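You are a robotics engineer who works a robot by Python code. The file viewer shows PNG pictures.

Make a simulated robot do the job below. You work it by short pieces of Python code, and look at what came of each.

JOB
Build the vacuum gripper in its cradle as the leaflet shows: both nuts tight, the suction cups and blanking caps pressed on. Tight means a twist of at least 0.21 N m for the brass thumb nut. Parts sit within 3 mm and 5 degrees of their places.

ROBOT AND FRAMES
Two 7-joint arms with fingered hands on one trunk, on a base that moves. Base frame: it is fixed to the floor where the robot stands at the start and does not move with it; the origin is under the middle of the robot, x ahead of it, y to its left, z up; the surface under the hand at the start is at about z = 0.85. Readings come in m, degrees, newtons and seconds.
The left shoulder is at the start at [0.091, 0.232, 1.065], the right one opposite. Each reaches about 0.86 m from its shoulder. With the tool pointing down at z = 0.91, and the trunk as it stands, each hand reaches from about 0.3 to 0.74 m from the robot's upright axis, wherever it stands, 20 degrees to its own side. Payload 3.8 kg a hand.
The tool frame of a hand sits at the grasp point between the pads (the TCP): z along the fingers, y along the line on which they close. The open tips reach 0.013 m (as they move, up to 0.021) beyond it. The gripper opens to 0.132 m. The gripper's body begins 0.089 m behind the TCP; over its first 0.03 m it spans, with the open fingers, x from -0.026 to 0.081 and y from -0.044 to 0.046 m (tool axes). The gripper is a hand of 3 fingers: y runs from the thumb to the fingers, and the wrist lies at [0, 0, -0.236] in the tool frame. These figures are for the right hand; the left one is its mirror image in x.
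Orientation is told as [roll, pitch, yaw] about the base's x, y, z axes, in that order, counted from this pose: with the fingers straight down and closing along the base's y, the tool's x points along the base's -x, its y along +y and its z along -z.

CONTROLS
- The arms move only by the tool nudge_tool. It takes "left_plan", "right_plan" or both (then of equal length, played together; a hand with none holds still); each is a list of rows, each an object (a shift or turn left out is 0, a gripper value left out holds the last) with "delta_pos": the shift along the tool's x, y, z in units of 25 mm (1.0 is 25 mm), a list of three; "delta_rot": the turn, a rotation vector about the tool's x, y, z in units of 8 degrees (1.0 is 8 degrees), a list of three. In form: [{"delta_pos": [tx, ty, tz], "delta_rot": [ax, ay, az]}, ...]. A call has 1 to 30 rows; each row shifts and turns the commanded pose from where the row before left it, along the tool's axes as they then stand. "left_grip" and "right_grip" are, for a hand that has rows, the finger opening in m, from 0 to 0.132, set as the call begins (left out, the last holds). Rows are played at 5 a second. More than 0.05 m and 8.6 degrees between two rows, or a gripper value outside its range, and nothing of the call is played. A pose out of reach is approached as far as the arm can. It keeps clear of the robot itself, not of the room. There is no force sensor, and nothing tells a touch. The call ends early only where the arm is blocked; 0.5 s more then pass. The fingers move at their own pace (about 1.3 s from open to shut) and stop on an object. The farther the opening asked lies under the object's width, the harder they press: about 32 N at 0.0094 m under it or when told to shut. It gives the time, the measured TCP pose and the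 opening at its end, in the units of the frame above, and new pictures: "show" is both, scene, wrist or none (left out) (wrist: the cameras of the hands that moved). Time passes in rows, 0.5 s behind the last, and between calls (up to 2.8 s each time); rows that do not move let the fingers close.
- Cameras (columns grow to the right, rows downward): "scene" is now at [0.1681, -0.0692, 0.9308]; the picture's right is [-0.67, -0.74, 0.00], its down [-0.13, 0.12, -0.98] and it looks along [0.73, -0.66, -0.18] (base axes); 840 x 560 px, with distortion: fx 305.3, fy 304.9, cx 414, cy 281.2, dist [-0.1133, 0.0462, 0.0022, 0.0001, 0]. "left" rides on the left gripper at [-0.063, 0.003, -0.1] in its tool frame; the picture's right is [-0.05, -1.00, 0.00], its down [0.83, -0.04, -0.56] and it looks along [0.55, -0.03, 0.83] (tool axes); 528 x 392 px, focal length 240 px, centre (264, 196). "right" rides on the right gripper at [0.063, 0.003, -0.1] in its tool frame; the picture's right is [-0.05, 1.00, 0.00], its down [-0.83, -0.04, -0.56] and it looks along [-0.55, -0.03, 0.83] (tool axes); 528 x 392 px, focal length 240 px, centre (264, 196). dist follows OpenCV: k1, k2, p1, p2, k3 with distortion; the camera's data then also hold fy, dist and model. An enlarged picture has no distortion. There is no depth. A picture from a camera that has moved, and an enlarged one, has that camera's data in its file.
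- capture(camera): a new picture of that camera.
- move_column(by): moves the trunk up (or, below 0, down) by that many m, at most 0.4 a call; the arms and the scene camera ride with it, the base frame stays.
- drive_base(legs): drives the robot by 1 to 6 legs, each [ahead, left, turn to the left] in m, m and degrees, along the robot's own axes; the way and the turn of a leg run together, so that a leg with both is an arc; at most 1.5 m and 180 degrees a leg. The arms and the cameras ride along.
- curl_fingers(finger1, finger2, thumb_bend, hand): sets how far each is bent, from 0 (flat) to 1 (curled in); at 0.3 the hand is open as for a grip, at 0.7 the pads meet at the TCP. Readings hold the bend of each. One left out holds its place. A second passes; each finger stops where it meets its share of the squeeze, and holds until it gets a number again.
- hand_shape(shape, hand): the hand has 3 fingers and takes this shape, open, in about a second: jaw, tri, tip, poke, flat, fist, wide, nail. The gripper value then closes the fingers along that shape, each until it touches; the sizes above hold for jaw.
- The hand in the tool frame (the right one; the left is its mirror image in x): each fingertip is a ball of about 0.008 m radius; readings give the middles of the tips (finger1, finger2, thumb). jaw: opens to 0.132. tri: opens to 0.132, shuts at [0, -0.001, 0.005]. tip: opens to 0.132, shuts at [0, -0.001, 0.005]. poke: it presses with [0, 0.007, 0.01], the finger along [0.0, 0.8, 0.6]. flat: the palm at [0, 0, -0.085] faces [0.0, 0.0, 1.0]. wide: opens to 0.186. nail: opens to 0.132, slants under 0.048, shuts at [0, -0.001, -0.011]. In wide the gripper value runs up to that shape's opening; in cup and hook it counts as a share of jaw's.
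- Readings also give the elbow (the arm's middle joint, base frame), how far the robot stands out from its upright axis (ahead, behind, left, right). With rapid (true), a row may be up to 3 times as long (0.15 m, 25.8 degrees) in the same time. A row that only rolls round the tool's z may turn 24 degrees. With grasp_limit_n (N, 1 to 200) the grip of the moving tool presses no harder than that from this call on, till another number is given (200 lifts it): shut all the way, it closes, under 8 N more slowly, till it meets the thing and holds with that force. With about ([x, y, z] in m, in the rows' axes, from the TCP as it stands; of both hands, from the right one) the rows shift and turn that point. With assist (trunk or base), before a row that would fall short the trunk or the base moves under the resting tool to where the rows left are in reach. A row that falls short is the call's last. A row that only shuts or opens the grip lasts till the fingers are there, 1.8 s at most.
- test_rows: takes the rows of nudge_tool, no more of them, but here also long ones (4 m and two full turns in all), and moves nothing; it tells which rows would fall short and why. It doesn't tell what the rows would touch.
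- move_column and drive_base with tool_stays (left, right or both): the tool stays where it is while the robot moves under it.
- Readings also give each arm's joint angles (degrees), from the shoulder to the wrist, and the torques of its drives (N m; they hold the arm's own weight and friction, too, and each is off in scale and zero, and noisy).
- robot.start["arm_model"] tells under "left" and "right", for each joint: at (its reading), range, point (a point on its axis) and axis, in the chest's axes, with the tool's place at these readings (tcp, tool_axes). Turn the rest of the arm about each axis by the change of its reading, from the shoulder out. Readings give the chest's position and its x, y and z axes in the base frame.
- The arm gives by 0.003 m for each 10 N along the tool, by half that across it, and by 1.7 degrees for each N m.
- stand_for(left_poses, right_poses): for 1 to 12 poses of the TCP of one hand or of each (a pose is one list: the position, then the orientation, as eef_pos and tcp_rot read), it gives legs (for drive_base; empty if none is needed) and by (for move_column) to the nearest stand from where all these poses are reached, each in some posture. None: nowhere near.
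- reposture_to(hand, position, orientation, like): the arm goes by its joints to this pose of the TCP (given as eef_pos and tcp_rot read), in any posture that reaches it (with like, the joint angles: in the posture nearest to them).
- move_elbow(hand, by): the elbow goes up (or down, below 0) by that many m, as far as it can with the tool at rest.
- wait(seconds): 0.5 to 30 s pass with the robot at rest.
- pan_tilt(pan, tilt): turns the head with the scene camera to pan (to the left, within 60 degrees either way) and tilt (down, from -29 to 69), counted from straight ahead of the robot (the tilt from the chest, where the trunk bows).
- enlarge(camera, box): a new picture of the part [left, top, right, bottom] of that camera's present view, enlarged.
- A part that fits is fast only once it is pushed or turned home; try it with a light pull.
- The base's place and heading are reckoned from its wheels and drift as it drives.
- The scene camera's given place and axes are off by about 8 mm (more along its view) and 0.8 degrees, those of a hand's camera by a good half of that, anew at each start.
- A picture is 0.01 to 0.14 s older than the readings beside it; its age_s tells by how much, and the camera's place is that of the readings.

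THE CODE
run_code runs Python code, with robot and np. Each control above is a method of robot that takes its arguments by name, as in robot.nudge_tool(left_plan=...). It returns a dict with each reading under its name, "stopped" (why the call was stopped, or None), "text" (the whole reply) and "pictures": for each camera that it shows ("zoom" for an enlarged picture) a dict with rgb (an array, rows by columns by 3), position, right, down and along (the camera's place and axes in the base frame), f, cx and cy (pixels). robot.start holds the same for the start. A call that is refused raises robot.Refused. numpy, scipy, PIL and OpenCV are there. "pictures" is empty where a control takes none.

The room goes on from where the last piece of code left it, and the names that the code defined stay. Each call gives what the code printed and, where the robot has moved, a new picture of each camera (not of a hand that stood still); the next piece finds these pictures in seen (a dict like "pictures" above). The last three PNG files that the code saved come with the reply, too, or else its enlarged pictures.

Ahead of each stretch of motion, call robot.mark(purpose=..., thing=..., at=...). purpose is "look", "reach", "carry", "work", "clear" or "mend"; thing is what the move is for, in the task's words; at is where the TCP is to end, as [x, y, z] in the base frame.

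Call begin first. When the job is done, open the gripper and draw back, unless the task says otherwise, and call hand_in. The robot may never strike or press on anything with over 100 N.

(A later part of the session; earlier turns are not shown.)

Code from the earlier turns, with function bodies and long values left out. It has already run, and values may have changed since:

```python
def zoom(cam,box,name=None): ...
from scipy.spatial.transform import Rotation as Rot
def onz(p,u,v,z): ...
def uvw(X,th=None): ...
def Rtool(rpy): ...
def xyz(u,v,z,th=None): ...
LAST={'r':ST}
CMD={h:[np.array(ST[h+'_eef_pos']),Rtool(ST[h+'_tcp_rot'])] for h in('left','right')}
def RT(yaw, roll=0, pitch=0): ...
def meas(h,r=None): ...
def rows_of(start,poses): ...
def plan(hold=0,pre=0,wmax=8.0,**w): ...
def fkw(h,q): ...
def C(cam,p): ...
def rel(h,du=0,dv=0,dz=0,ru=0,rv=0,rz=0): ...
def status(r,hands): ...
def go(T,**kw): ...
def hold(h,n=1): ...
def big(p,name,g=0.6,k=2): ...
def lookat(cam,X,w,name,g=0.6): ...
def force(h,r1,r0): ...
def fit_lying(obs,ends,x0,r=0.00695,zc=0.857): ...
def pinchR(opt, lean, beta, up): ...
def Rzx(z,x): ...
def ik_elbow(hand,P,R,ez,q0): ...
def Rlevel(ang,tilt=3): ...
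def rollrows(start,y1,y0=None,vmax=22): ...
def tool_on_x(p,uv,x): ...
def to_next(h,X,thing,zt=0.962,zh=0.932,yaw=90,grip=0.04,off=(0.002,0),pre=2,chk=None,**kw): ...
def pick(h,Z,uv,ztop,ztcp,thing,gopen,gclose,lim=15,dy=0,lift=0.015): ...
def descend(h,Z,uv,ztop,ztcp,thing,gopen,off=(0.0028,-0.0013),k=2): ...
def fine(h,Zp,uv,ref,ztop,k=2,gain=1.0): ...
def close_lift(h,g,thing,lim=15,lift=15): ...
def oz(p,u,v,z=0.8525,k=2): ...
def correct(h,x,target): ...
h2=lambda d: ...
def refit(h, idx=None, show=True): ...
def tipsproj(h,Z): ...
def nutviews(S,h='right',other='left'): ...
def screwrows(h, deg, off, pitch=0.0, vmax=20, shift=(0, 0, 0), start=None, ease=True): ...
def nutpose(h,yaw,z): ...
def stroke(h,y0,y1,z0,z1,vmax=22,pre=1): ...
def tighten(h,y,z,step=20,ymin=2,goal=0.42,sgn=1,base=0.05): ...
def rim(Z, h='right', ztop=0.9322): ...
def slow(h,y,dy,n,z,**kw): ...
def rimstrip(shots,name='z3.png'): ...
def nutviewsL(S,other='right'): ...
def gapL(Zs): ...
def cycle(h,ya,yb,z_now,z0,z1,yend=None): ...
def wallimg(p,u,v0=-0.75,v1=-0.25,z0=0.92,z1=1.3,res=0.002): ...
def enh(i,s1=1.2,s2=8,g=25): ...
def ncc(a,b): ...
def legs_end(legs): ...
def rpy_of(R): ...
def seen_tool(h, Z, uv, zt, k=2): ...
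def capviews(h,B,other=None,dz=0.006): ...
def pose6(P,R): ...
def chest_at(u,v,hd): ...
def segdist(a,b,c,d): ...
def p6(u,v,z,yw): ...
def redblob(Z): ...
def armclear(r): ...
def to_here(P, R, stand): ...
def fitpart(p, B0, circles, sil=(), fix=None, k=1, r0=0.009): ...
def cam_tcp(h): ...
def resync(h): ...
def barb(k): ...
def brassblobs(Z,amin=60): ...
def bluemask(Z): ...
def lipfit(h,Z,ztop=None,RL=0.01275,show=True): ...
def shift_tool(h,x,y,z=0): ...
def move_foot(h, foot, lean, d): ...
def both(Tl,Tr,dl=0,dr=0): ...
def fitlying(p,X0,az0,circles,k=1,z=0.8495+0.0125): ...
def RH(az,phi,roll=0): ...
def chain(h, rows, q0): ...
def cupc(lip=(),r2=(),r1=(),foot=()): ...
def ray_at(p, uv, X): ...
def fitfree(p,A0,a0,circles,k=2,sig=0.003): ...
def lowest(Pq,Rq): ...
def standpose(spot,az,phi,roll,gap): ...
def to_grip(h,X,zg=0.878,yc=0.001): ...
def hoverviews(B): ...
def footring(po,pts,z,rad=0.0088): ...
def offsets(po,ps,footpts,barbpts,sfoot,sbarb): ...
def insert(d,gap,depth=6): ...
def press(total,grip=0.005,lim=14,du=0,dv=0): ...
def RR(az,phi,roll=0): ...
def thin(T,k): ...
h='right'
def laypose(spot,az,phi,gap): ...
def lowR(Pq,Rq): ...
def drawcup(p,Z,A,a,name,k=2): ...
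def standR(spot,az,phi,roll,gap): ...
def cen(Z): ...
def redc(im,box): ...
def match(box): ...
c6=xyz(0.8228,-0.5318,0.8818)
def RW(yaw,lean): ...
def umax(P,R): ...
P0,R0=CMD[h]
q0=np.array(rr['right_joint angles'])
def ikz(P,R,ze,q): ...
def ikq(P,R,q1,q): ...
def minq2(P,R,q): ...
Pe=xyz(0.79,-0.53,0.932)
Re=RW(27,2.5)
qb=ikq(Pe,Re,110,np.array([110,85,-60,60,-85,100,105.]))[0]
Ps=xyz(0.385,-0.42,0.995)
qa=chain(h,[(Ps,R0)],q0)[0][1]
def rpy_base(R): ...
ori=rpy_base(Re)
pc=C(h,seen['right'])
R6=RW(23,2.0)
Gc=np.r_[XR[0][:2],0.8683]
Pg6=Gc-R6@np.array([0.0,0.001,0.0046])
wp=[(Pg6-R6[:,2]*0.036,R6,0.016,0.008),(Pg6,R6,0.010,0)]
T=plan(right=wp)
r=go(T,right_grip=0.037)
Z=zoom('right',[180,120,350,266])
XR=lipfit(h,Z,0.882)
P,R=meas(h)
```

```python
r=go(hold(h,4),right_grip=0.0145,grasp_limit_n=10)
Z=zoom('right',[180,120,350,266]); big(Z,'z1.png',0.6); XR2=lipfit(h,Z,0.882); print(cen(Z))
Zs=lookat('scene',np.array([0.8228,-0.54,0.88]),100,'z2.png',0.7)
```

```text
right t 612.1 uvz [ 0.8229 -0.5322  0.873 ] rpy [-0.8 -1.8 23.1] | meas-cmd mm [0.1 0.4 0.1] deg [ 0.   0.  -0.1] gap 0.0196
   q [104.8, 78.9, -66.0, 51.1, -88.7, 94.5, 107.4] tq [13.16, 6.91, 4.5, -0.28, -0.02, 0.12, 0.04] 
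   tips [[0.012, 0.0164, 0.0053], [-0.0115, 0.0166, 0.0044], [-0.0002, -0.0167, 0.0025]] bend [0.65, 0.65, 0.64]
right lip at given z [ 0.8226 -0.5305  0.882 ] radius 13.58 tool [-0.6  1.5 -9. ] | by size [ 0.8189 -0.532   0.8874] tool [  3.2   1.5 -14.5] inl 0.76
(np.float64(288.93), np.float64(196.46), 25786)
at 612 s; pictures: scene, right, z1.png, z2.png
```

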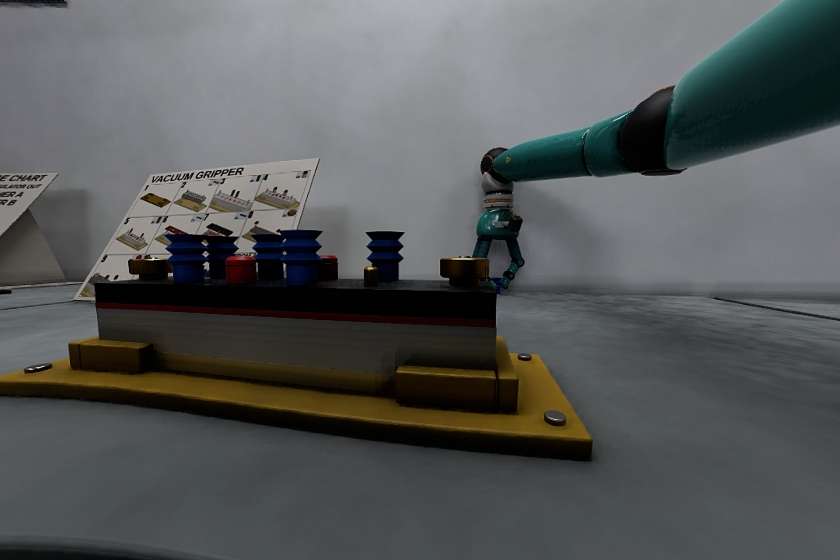

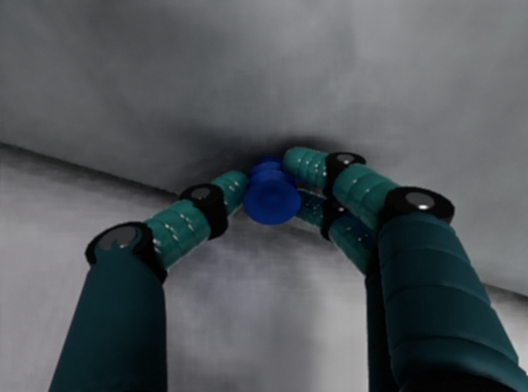

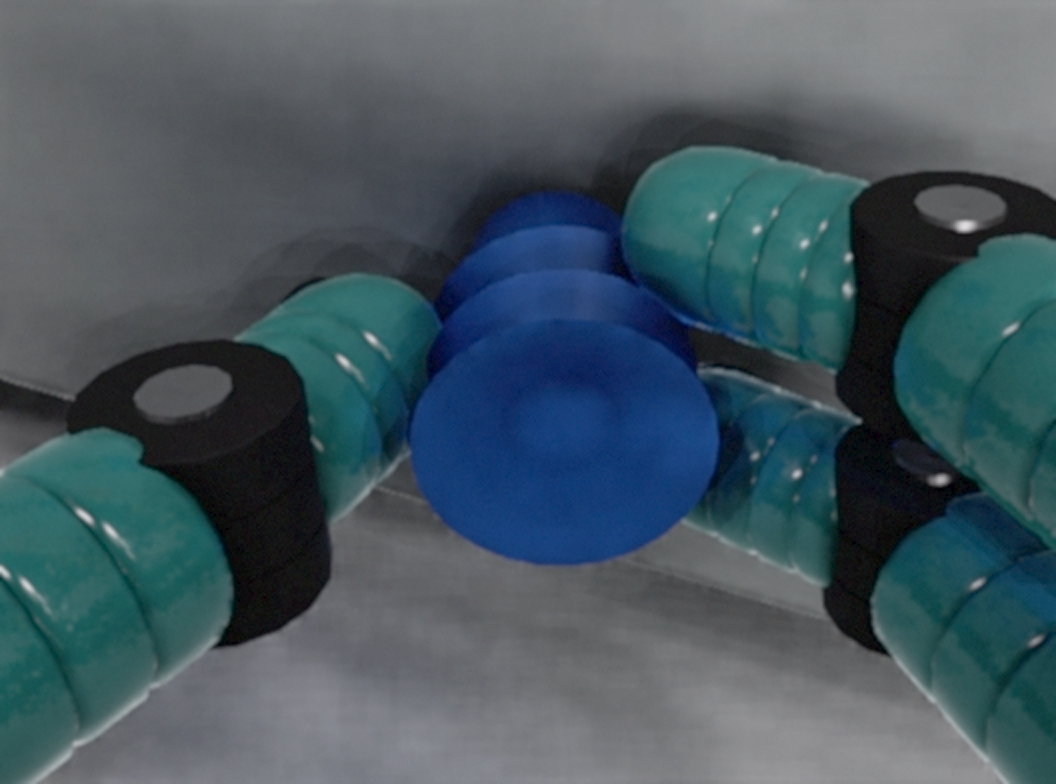

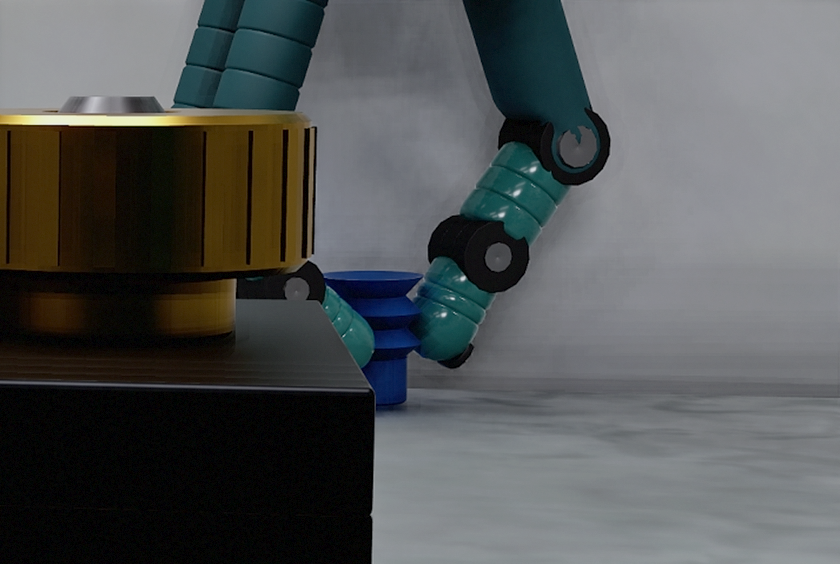

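```python
circ=cupc(lip=[(411,440),(433,378),(490,336),(565,319),(640,334),(695,378),(719,437),(700,498),(640,549),(565,564),(490,549),(433,502)],r2=[(432,355),(470,303),(515,278),(565,269),(620,277)],r1=[(437,303),(470,260),(510,236),(560,225),(605,231)],foot=[(478,235),(510,204),(555,192),(600,202)])
P,R=meas(h); A,a=fitfree(C(h,Z),np.r_[c6[:2],0.8495],np.array([0,0,1.]),circ,sig=0.002); ft=R.T@(A-P); at=R.T@a; print((ft*1000).round(1),at.round(3),uvw(A),uvw(a))
BN=np.array([0.3441,-0.4183,0.9275]); RN=RT(143)
Hv=xyz(BN[0],BN[1],BN[2]+0.0135)-RN@ft
P0,R0=CMD[h]
wp=[(P0+xyz(-0.006,0,0.03),R0,0.018,0.012),(xyz(0.73,-0.515,0.94),RT(48),0.035,0.03),(xyz(0.55,-0.47,0.98),RT(98),0.04,0.04),(Hv+xyz(0.04,-0.012,0.03),RT(139),0.03,0.015),(Hv+[0,0,0.024],RN,0.015,0.008),(Hv,RN,0.009,0)]
T=plan(right=wp); print(len(T[h]),'umax',max(umax(*q) for q in T[h]).round(3),[uvw(p).round(3).tolist() for p,_ in T[h][-9:]])
rt=robot.test_rows(right_plan=rows_of(CMD[h],T[h]+[(Hv-[0,0,0.032],RN)])); print(rt['text'][:300])
print([(round(e,1),q.round().astype(int).tolist()) for e,q in chain(h,T[h][3::4]+[(Hv-[0,0,0.032],RN)],LAST['r']['right_joint angles'])])
```

```text
rms 1.52
[ 0.4  1.5 21.9] [-0.019  0.007 -1.   ] [ 0.8228 -0.5309  0.851 ] [-0.0194  0.0144  0.9997]
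24 umax 0.862 [[0.444, -0.444, 0.988], [0.417, -0.437, 0.99], [0.393, -0.431, 0.992], [0.374, -0.426, 0.991], [0.36, -0.422, 0.989], [0.348, -0.418, 0.986], [0.345, -0.417, 0.977], [0.345, -0.417, 0.969], [0.345, -0.417, 0.963]]
every row is in reach
right fingertips at the last pose, as now bent (base frame): [[0.176, -0.528, 0.926], [0.162, -0.508, 0.926], [0.197, -0.5, 0.928]]
[(np.float64(0.0), [107, 85, -64, 66, -86, 100, 106]), (np.float64(0.0), [108, 92, -60, 92, -78, 103, 97]), (np.float64(0.0), [112, 90, -56, 111, -70, 106, 89]), (np.float64(0.0), [118, 80, -52, 124, -63, 106, 86]), (np.float64(0.0), [124, 67, -52, 129, -60, 104, 88]), (np.float64(0.0), [122, 65, -54, 132, -63, 101, 90]), (np.float64(0.0), [118, 65, -56, 135, -68, 99, 90])]
at 612 s; pictures: scene
```

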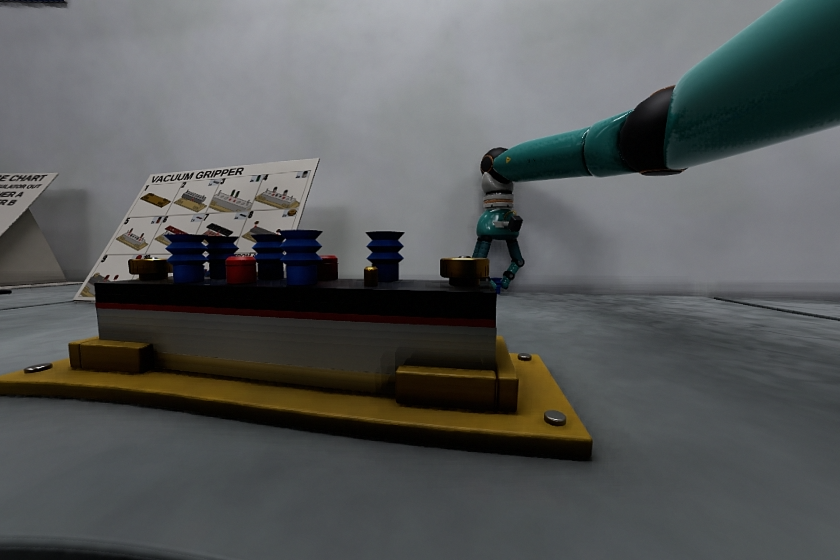

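```python
robot.mark(purpose='carry',thing='last blue suction cup to the near right barb',at=[float(x) for x in Hv-[0,0,0.024]])
r=go(T)
ps,po,pp=hoverviews(BN)
```

```text
right t 617.4 uvz [ 0.3443 -0.4172  0.9628] rpy [  0.1   0.  143. ] | meas-cmd mm [-0.4 -0.3 -0.1] deg [-0.1 -0.   0. ] gap 0.0197
   q [124.6, 66.1, -57.1, 131.7, -62.3, 99.1, 88.3] tq [11.54, 2.86, 4.74, -2.74, 0.09, 0.22, 0.0] 
   tips [[0.012, 0.0164, 0.0053], [-0.0115, 0.0166, 0.0044], [-0.0002, -0.0167, 0.0025]] bend [0.65, 0.65, 0.64]
at 617 s; pictures: scene, right, z1.png, z2.png, z3.png
```

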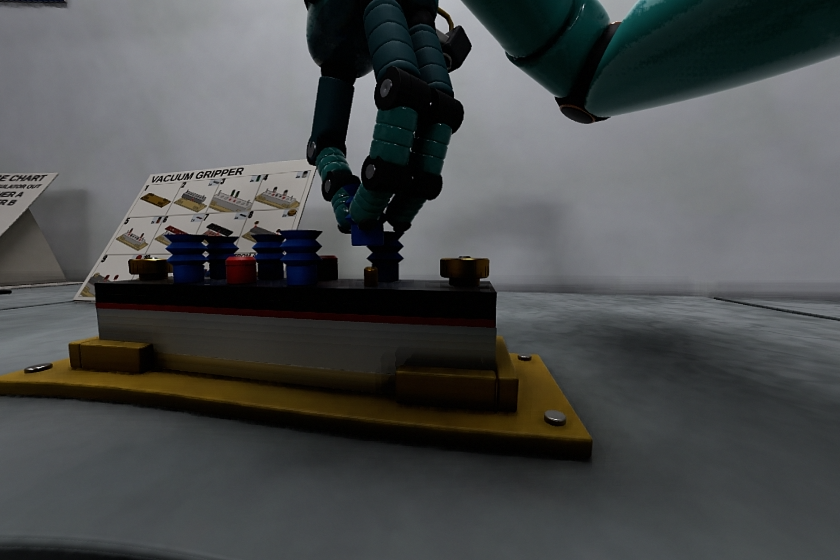

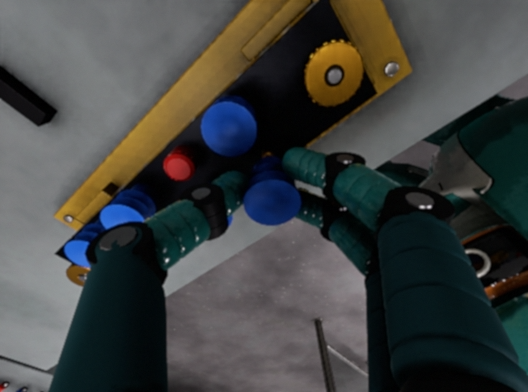

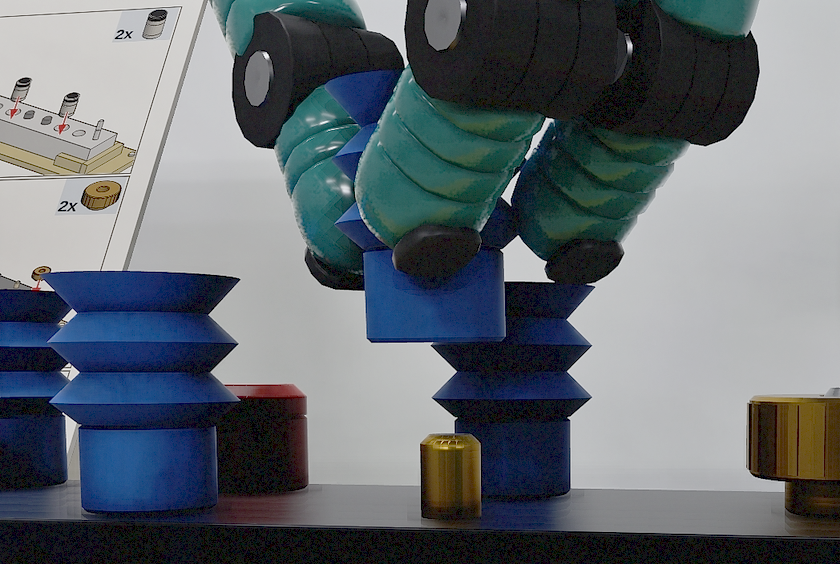

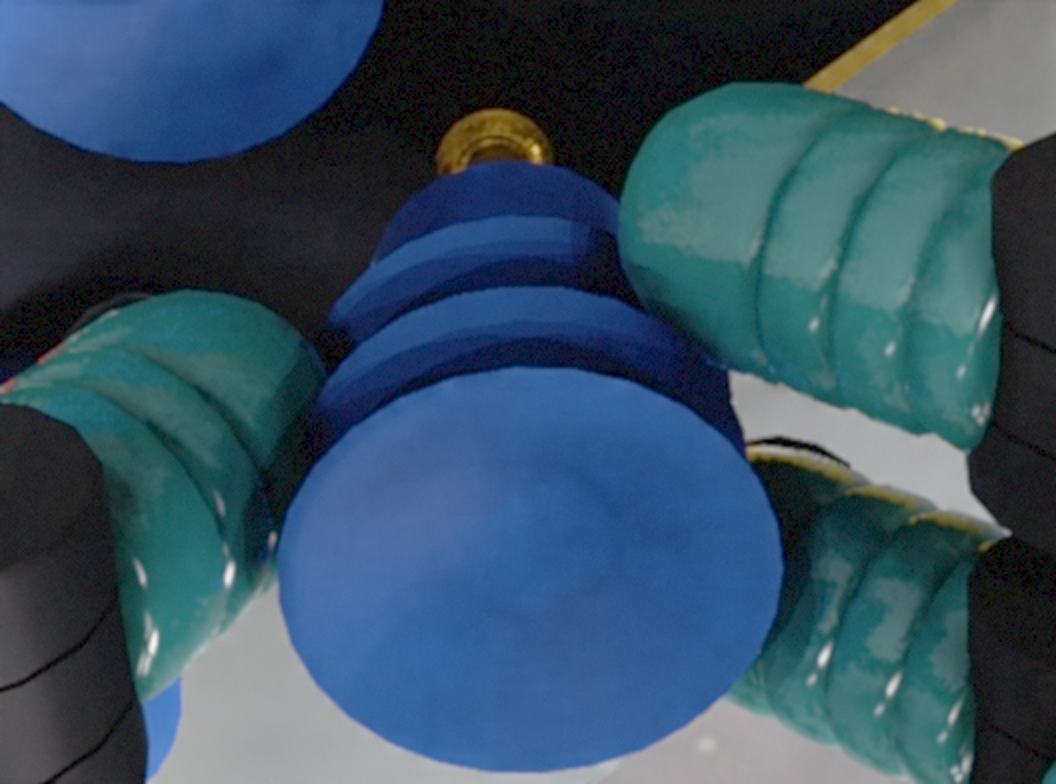

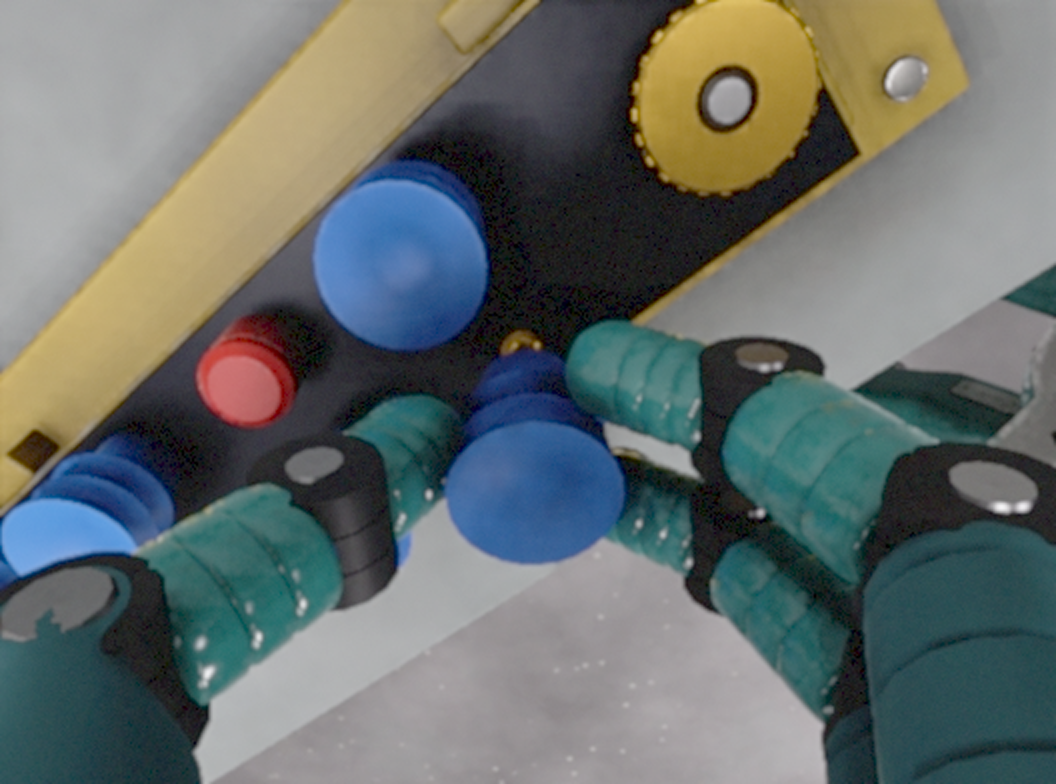

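```python
d,zf,Xf=offsets(po,ps,[(380,240),(410,198),(455,170),(510,160),(565,171),(605,198)],[(437,160),(445,132),(470,114),(497,109),(525,117),(545,137),(553,158)],(436,342),(450.5,434))
print(d,zf,uvw(Xf))
F4l,e=footring(pp,[(314,262),(340,205),(400,178),(460,203),(487,265),(460,327),(402,351),(340,323)],0.949,0.01275); print('F4 lip',uvw(F4l),e)
P,R=meas(h); print('foot tool',(R.T@(Xf-P)*1000).round(1))
```

```text
gap 12.2 hand cam d [ 2.4 -1.1] fit err 0.06 0.11 | along [-0.32  0.95] scene -1.7 hand -1.8 barb [ 0.3455 -0.4176  0.9263]
[ 2.3609 -1.0393] 0.9397307338185752 [ 0.3432 -0.4166  0.94  ]
F4 lip [ 0.3758 -0.418   0.949 ] 0.9818540160219779
foot tool [-1.3  0.2 22.8]
at 617 s; pictures: none, as the robot has not moved
```

```python
r0=LAST['r']
zs=[2,5,8.5,11,13.5,16.5,18.2]; fs=[0.6,1,1,1,1,1,1]
r=go({h:[rel(h,(d[0]-0.2)*f,d[1]*f,-z) for f,z in zip(fs,zs)]}); print(force(h,r,r0))
Zs=lookat('scene',BN+[0,0,0.012],190,'z1.png',0.45); Zo=zoom('right',[130,90,400,270]); big(Zo,'z2.png',0.5)
```

```text
right t 619.2 uvz [ 0.3456 -0.4186  0.9443] rpy [  0.1   0.  143. ] | meas-cmd mm [-1.3 -0.7 -0.4] deg [-0.1 -0.   0. ] gap 0.0171
   q [122.1, 66.4, -58.0, 133.6, -65.0, 97.6, 88.4] tq [11.31, 3.01, 4.61, -2.12, 0.09, 0.09, 0.02] 
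   tips [[0.0121, 0.0131, 0.0044], [-0.012, 0.014, 0.0044], [-0.0006, -0.0141, 0.0017]] bend [0.67, 0.67, 0.65]
[-0.5  0.1 -1.3]
at 619 s; pictures: scene, right, z1.png, z2.png
```

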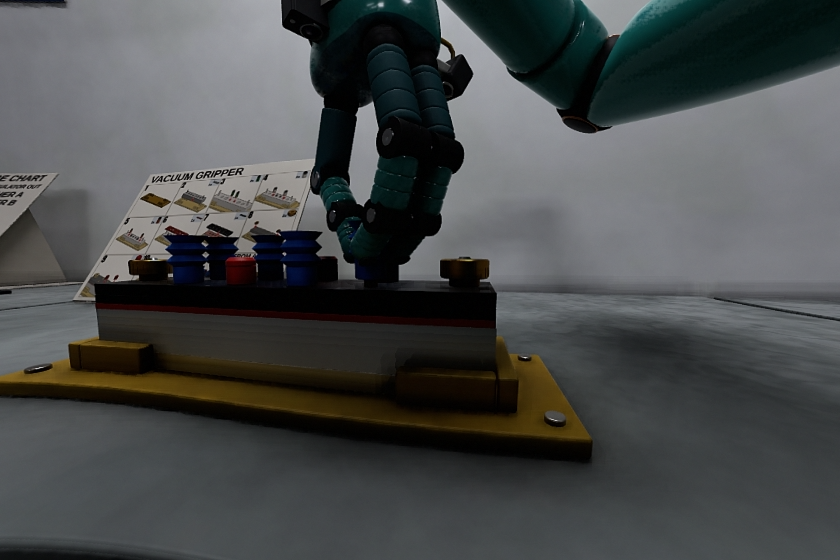

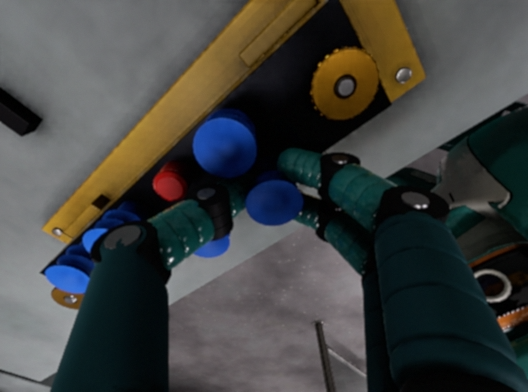

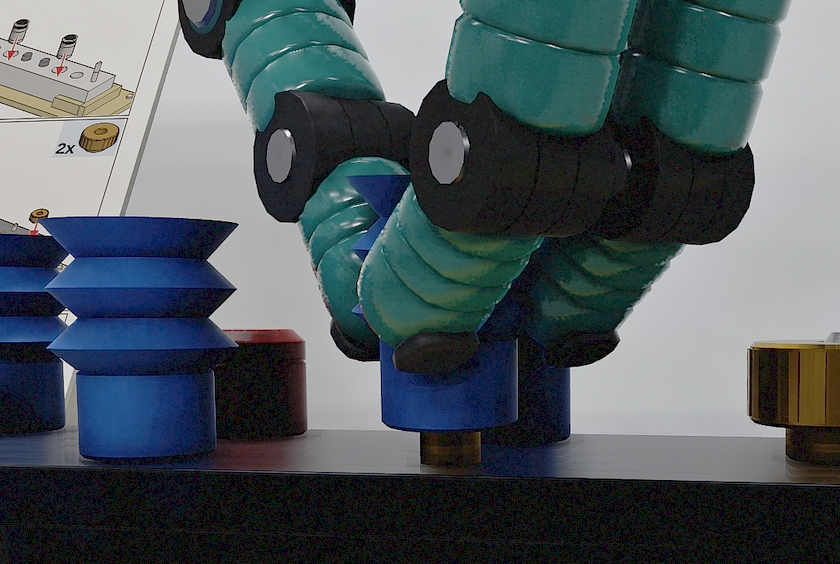

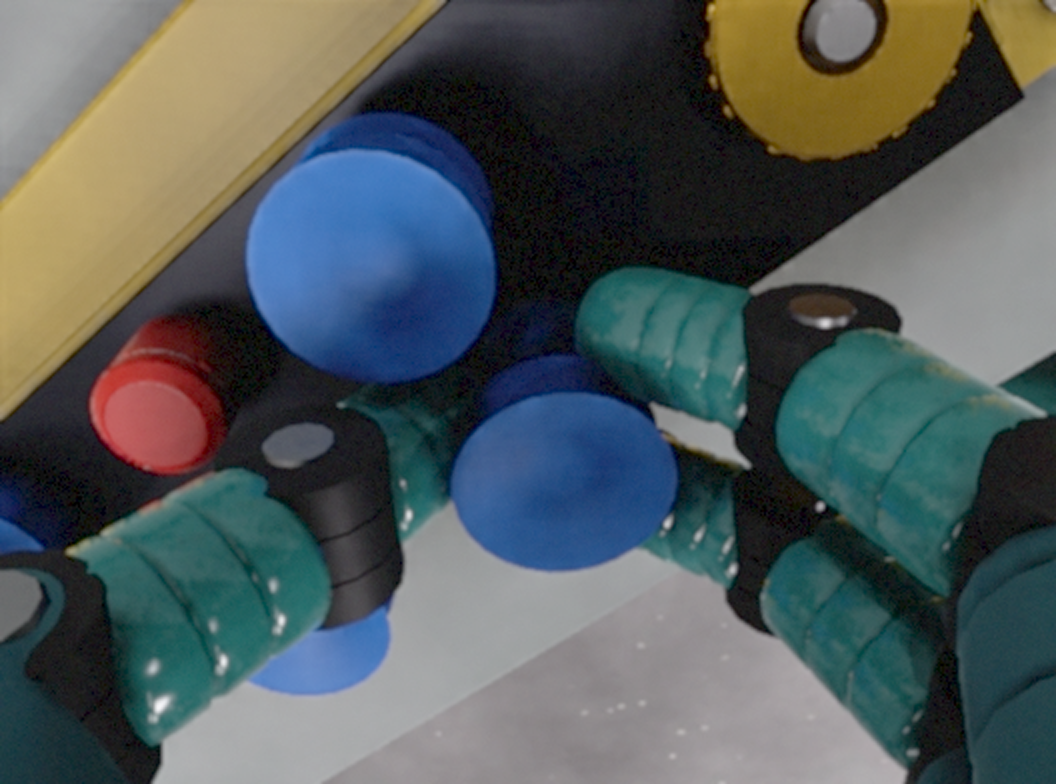

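```python
robot.mark(purpose='work',thing='press the suction cup home on the near right barb',at=[float(x) for x in CMD[h][0]-[0,0,0.006]])
r=press(10.8); print(force(h,r,r0))
Zs=lookat('scene',BN+[0,0,-0.006],80,'z1.png',0.35); Zo=zoom('right',[130,90,400,270]); big(Zo,'z2.png',0.5)
```

```text
right t 620.5 uvz [ 0.3477 -0.4174  0.9379] rpy [ -0.1  -0.2 143.1] | meas-cmd mm [0.9 0.5 4. ] deg [ 0.1 -0.2 -0.1] gap 0.0156
   q [121.2, 66.4, -58.3, 134.1, -66.2, 97.1, 88.4] tq [8.25, 1.69, 2.17, -0.77, 0.08, -0.34, 0.01] 
   tips [[0.0122, 0.0119, 0.0041], [-0.0125, 0.0119, 0.0043], [-0.0005, -0.0136, 0.0034]] bend [0.68, 0.68, 0.66]
[ -2.    1.2 -12.8]
at 621 s; pictures: scene, right, z1.png, z2.png
```

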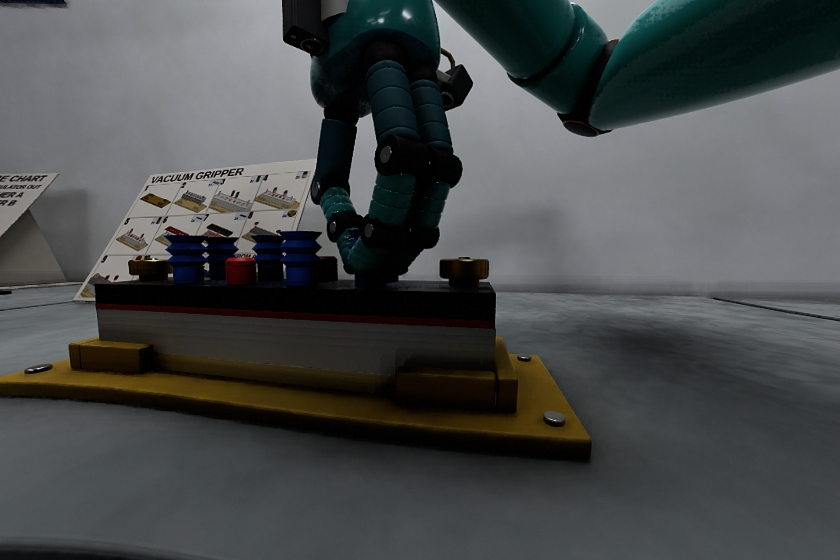

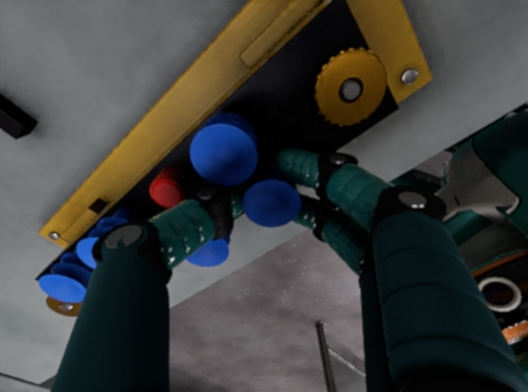

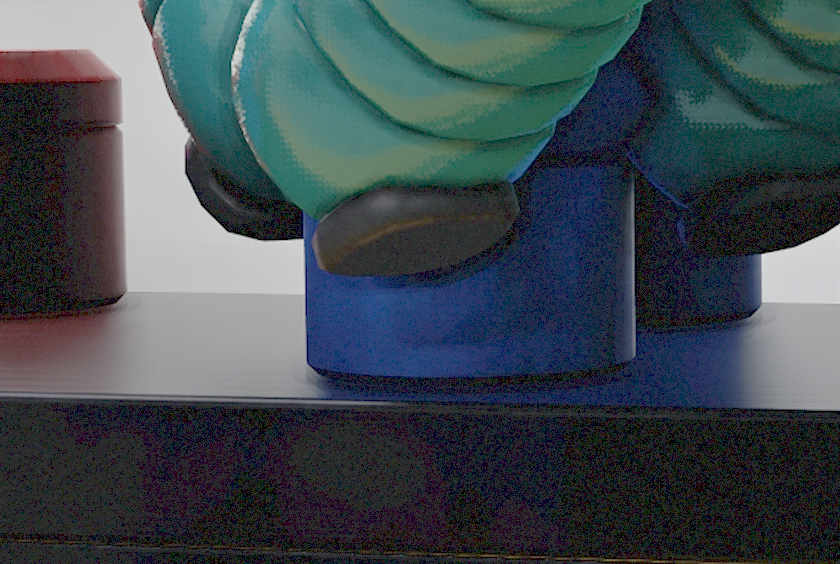

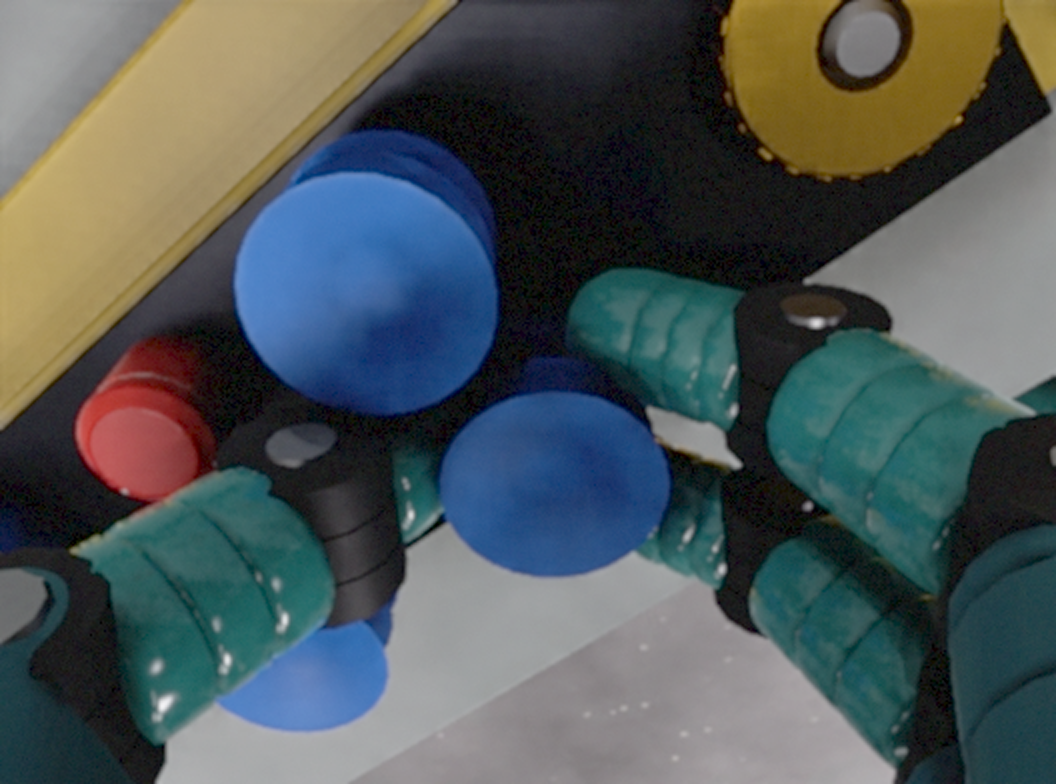

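```python
r=go({h:[rel(h,0,0,z) for z in (3.5,6.3,7.5)]}); print(force(h,r,r0))
Zs=lookat('scene',BN+[0,0,-0.006],80,'z1.png',0.35)
```

```text
right t 621.3 uvz [ 0.3475 -0.4179  0.9396] rpy [  0.2   0.1 143.1] | meas-cmd mm [ 0.6 -0.  -1.8] deg [-0.2  0.1 -0.1] gap 0.0149
   q [121.5, 66.2, -58.2, 133.8, -65.8, 97.5, 88.6] tq [12.66, 1.61, 5.59, -2.43, 0.41, -0.52, 0.09] 
   tips [[0.0122, 0.0119, 0.0041], [-0.0125, 0.0119, 0.0043], [-0.0004, -0.0133, 0.003]] bend [0.68, 0.68, 0.66]
[-3.5  0.8  2.2]
at 621 s; pictures: scene, z1.png
```

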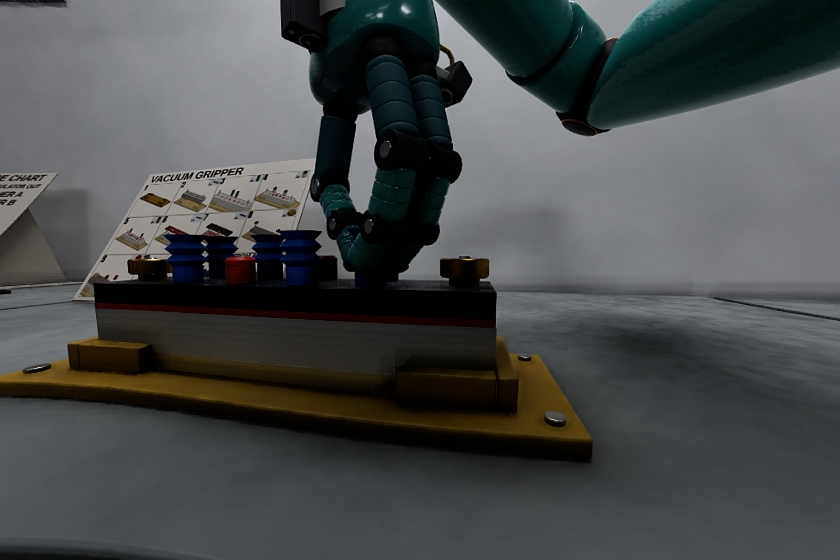

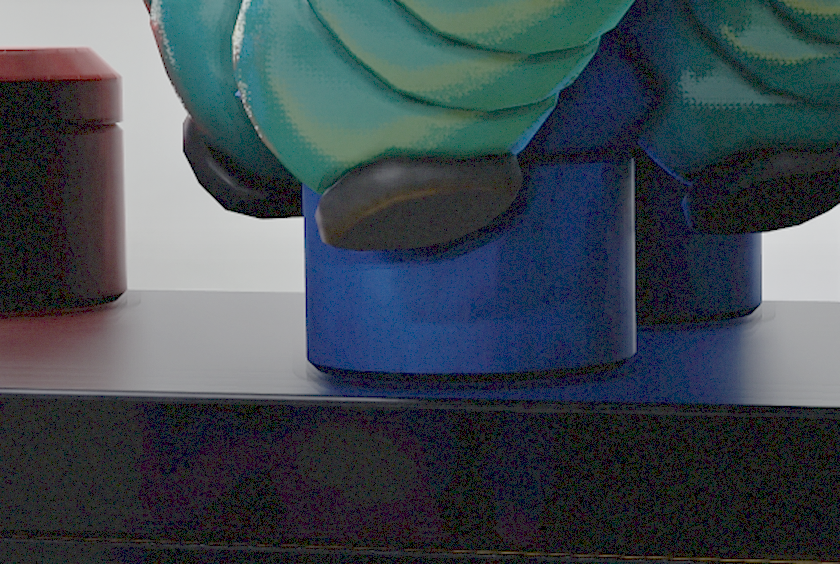

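```python
P0,R0=shift_tool(h,-1.2,0,1.8)
Pe=xyz(0.36,-0.56,1.05)
robot.mark(purpose='clear',thing='finished vacuum gripper',at=[float(x) for x in Pe])
wp=[(P0+[0,0,0.045],R0,0.014,0.01),(xyz(0.35,-0.47,1.03),R0,0.03,0.03),(Pe,R0,0.03,0)]
rt=robot.test_rows(right_plan=rows_of(CMD[h],[(P0,R0)]+[(w[0],w[1]) for w in wp])); print(rt['text'][:200])
assert 'every row is in reach' in rt['text']
r=go({h:[(P0,R0)]*4},right_grip=0.029,grasp_limit_n=200)
assert r['right_finger_gap']>0.026, r['right_finger_gap']
r=go(plan(right=wp))
Zs=lookat('scene',np.array([0.36,-0.36,0.92]),440,'z1.png',0.5)
```

```text
every row is in reach
right fingertips at the last pose, as now bent (base frame): [[0.146, -0.665, 1.046], [0.132, -0.645, 1.046], [0.161, -0.641, 1.047]]
right t 622.6 uvz [ 0.3453 -0.4177  0.9402] rpy [  0.1   0.  143.1] | meas-cmd mm [-0.6 -0.5  0.6] deg [-0.1  0.  -0.1] gap 0.0287
   q [121.6, 66.0, -58.2, 133.8, -65.8, 97.3, 88.8] tq [11.44, 2.77, 4.59, -2.16, 0.0, 0.14, 0.04] 
   tips [[0.0127, 0.0235, 0.005], [-0.012, 0.0212, 0.0055], [0.0003, -0.0239, 0.0044]] bend [0.61, 0.62, 0.61]
right t 625.2 uvz [ 0.3595 -0.5609  1.0505] rpy [ -0.1  -0.1 143.1] | meas-cmd mm [-0.5 -0.9  0.5] deg [ 0.1 -0.1 -0.1] gap 0.0285
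   q [128.3, 93.2, -39.2, 137.9, -35.7, 108.3, 79.1] tq [5.6, -0.47, 2.53, -4.36, 0.03, 0.22, 0.05] 
   tips [[0.0127, 0.0235, 0.005], [-0.0113, 0.0212, 0.0056], [0.0003, -0.0239, 0.0044]] bend [0.61, 0.62, 0.61]
at 625 s; pictures: scene, right, z1.png
```

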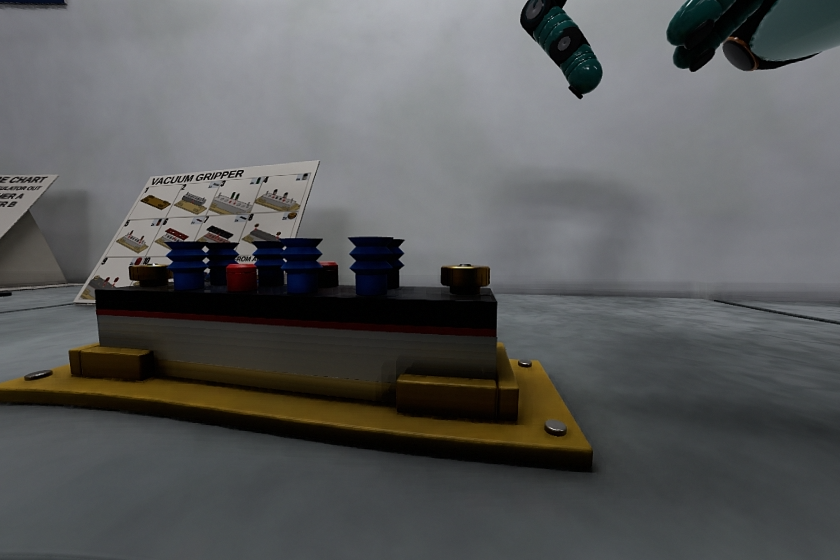

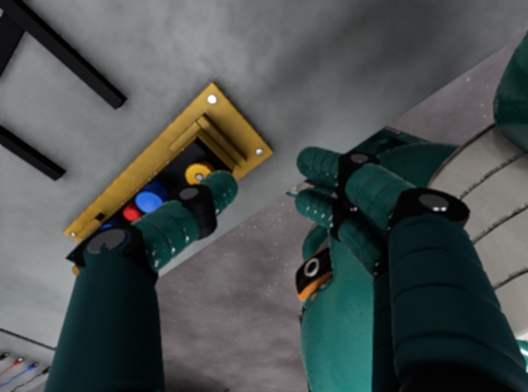

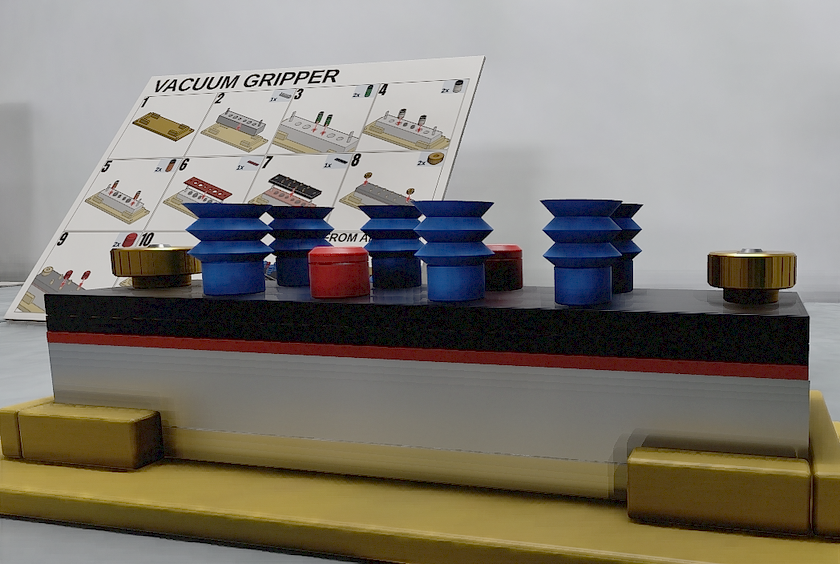

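```python
Za=lookat('scene',np.array([0.355,-0.285,0.928]),170,'z1.png',0.45)
Zb=lookat('scene',np.array([0.35,-0.41,0.928]),230,'z2.png',0.45)
pl=robot.capture(camera='left')['pictures']['left']; big(pl,'z3.png',0.7)
```

```text
at 625 s; pictures: z1.png, z2.png, z3.png
```

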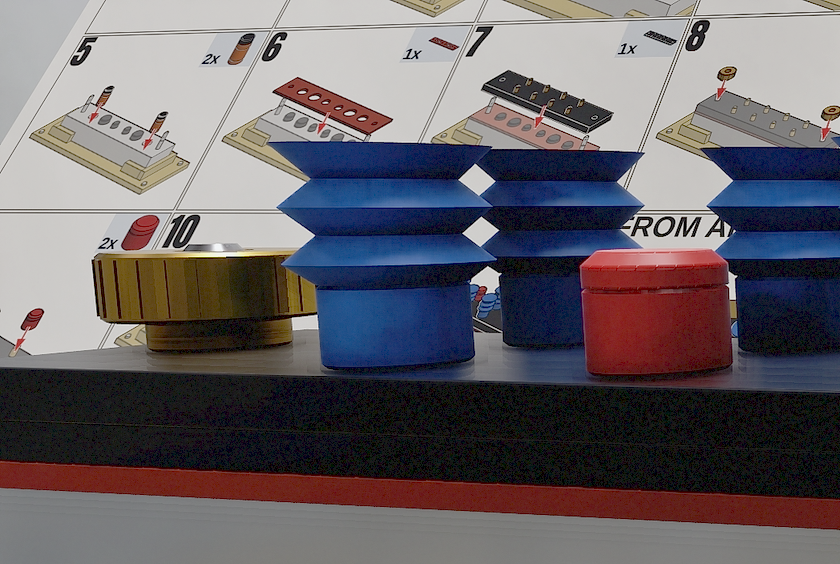

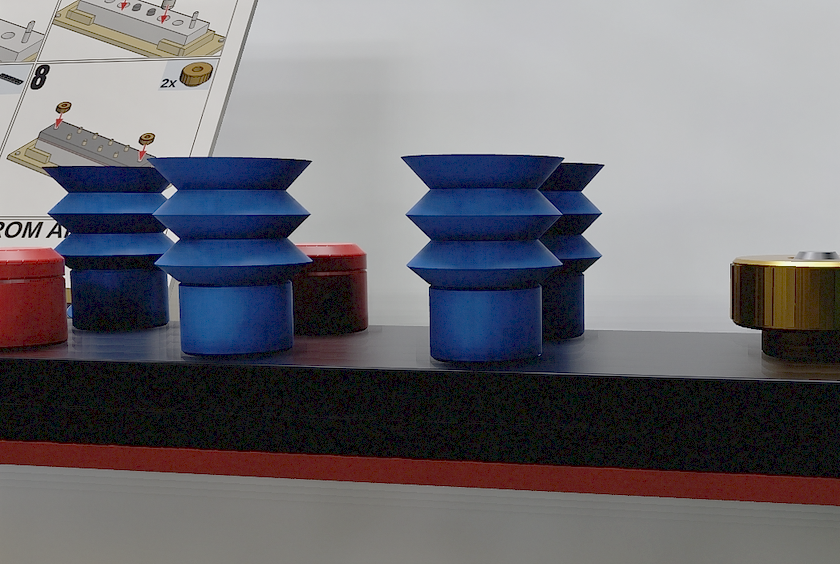

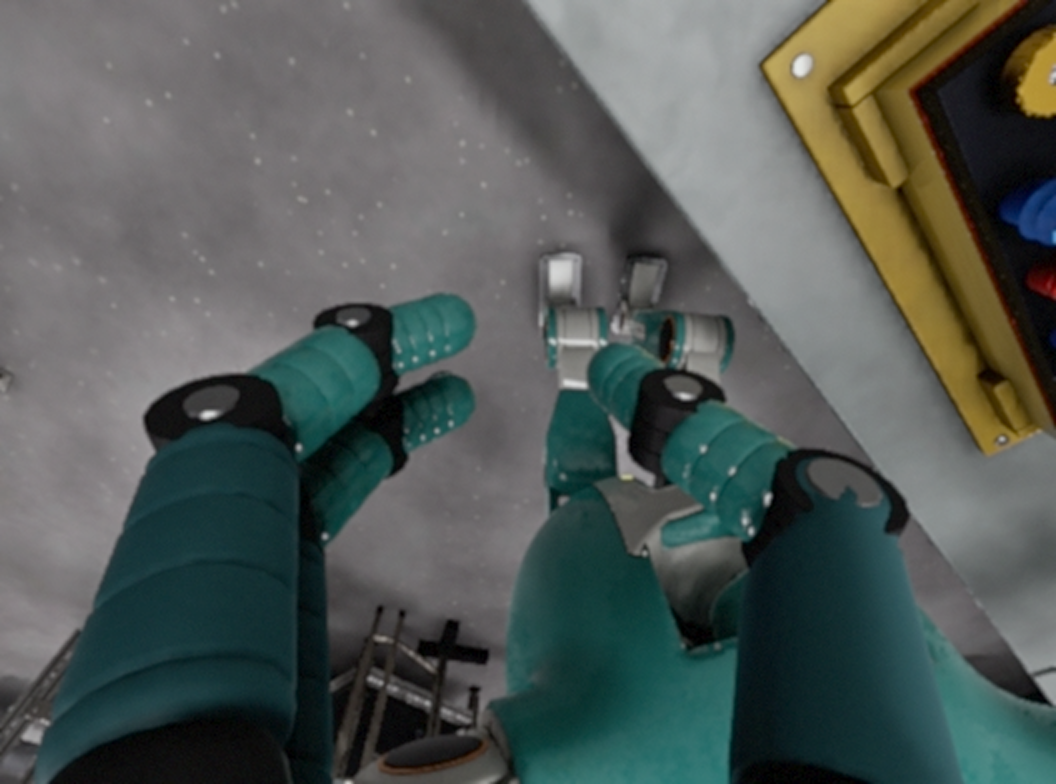

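Request:
hand_in()

```text
Handed in.
```

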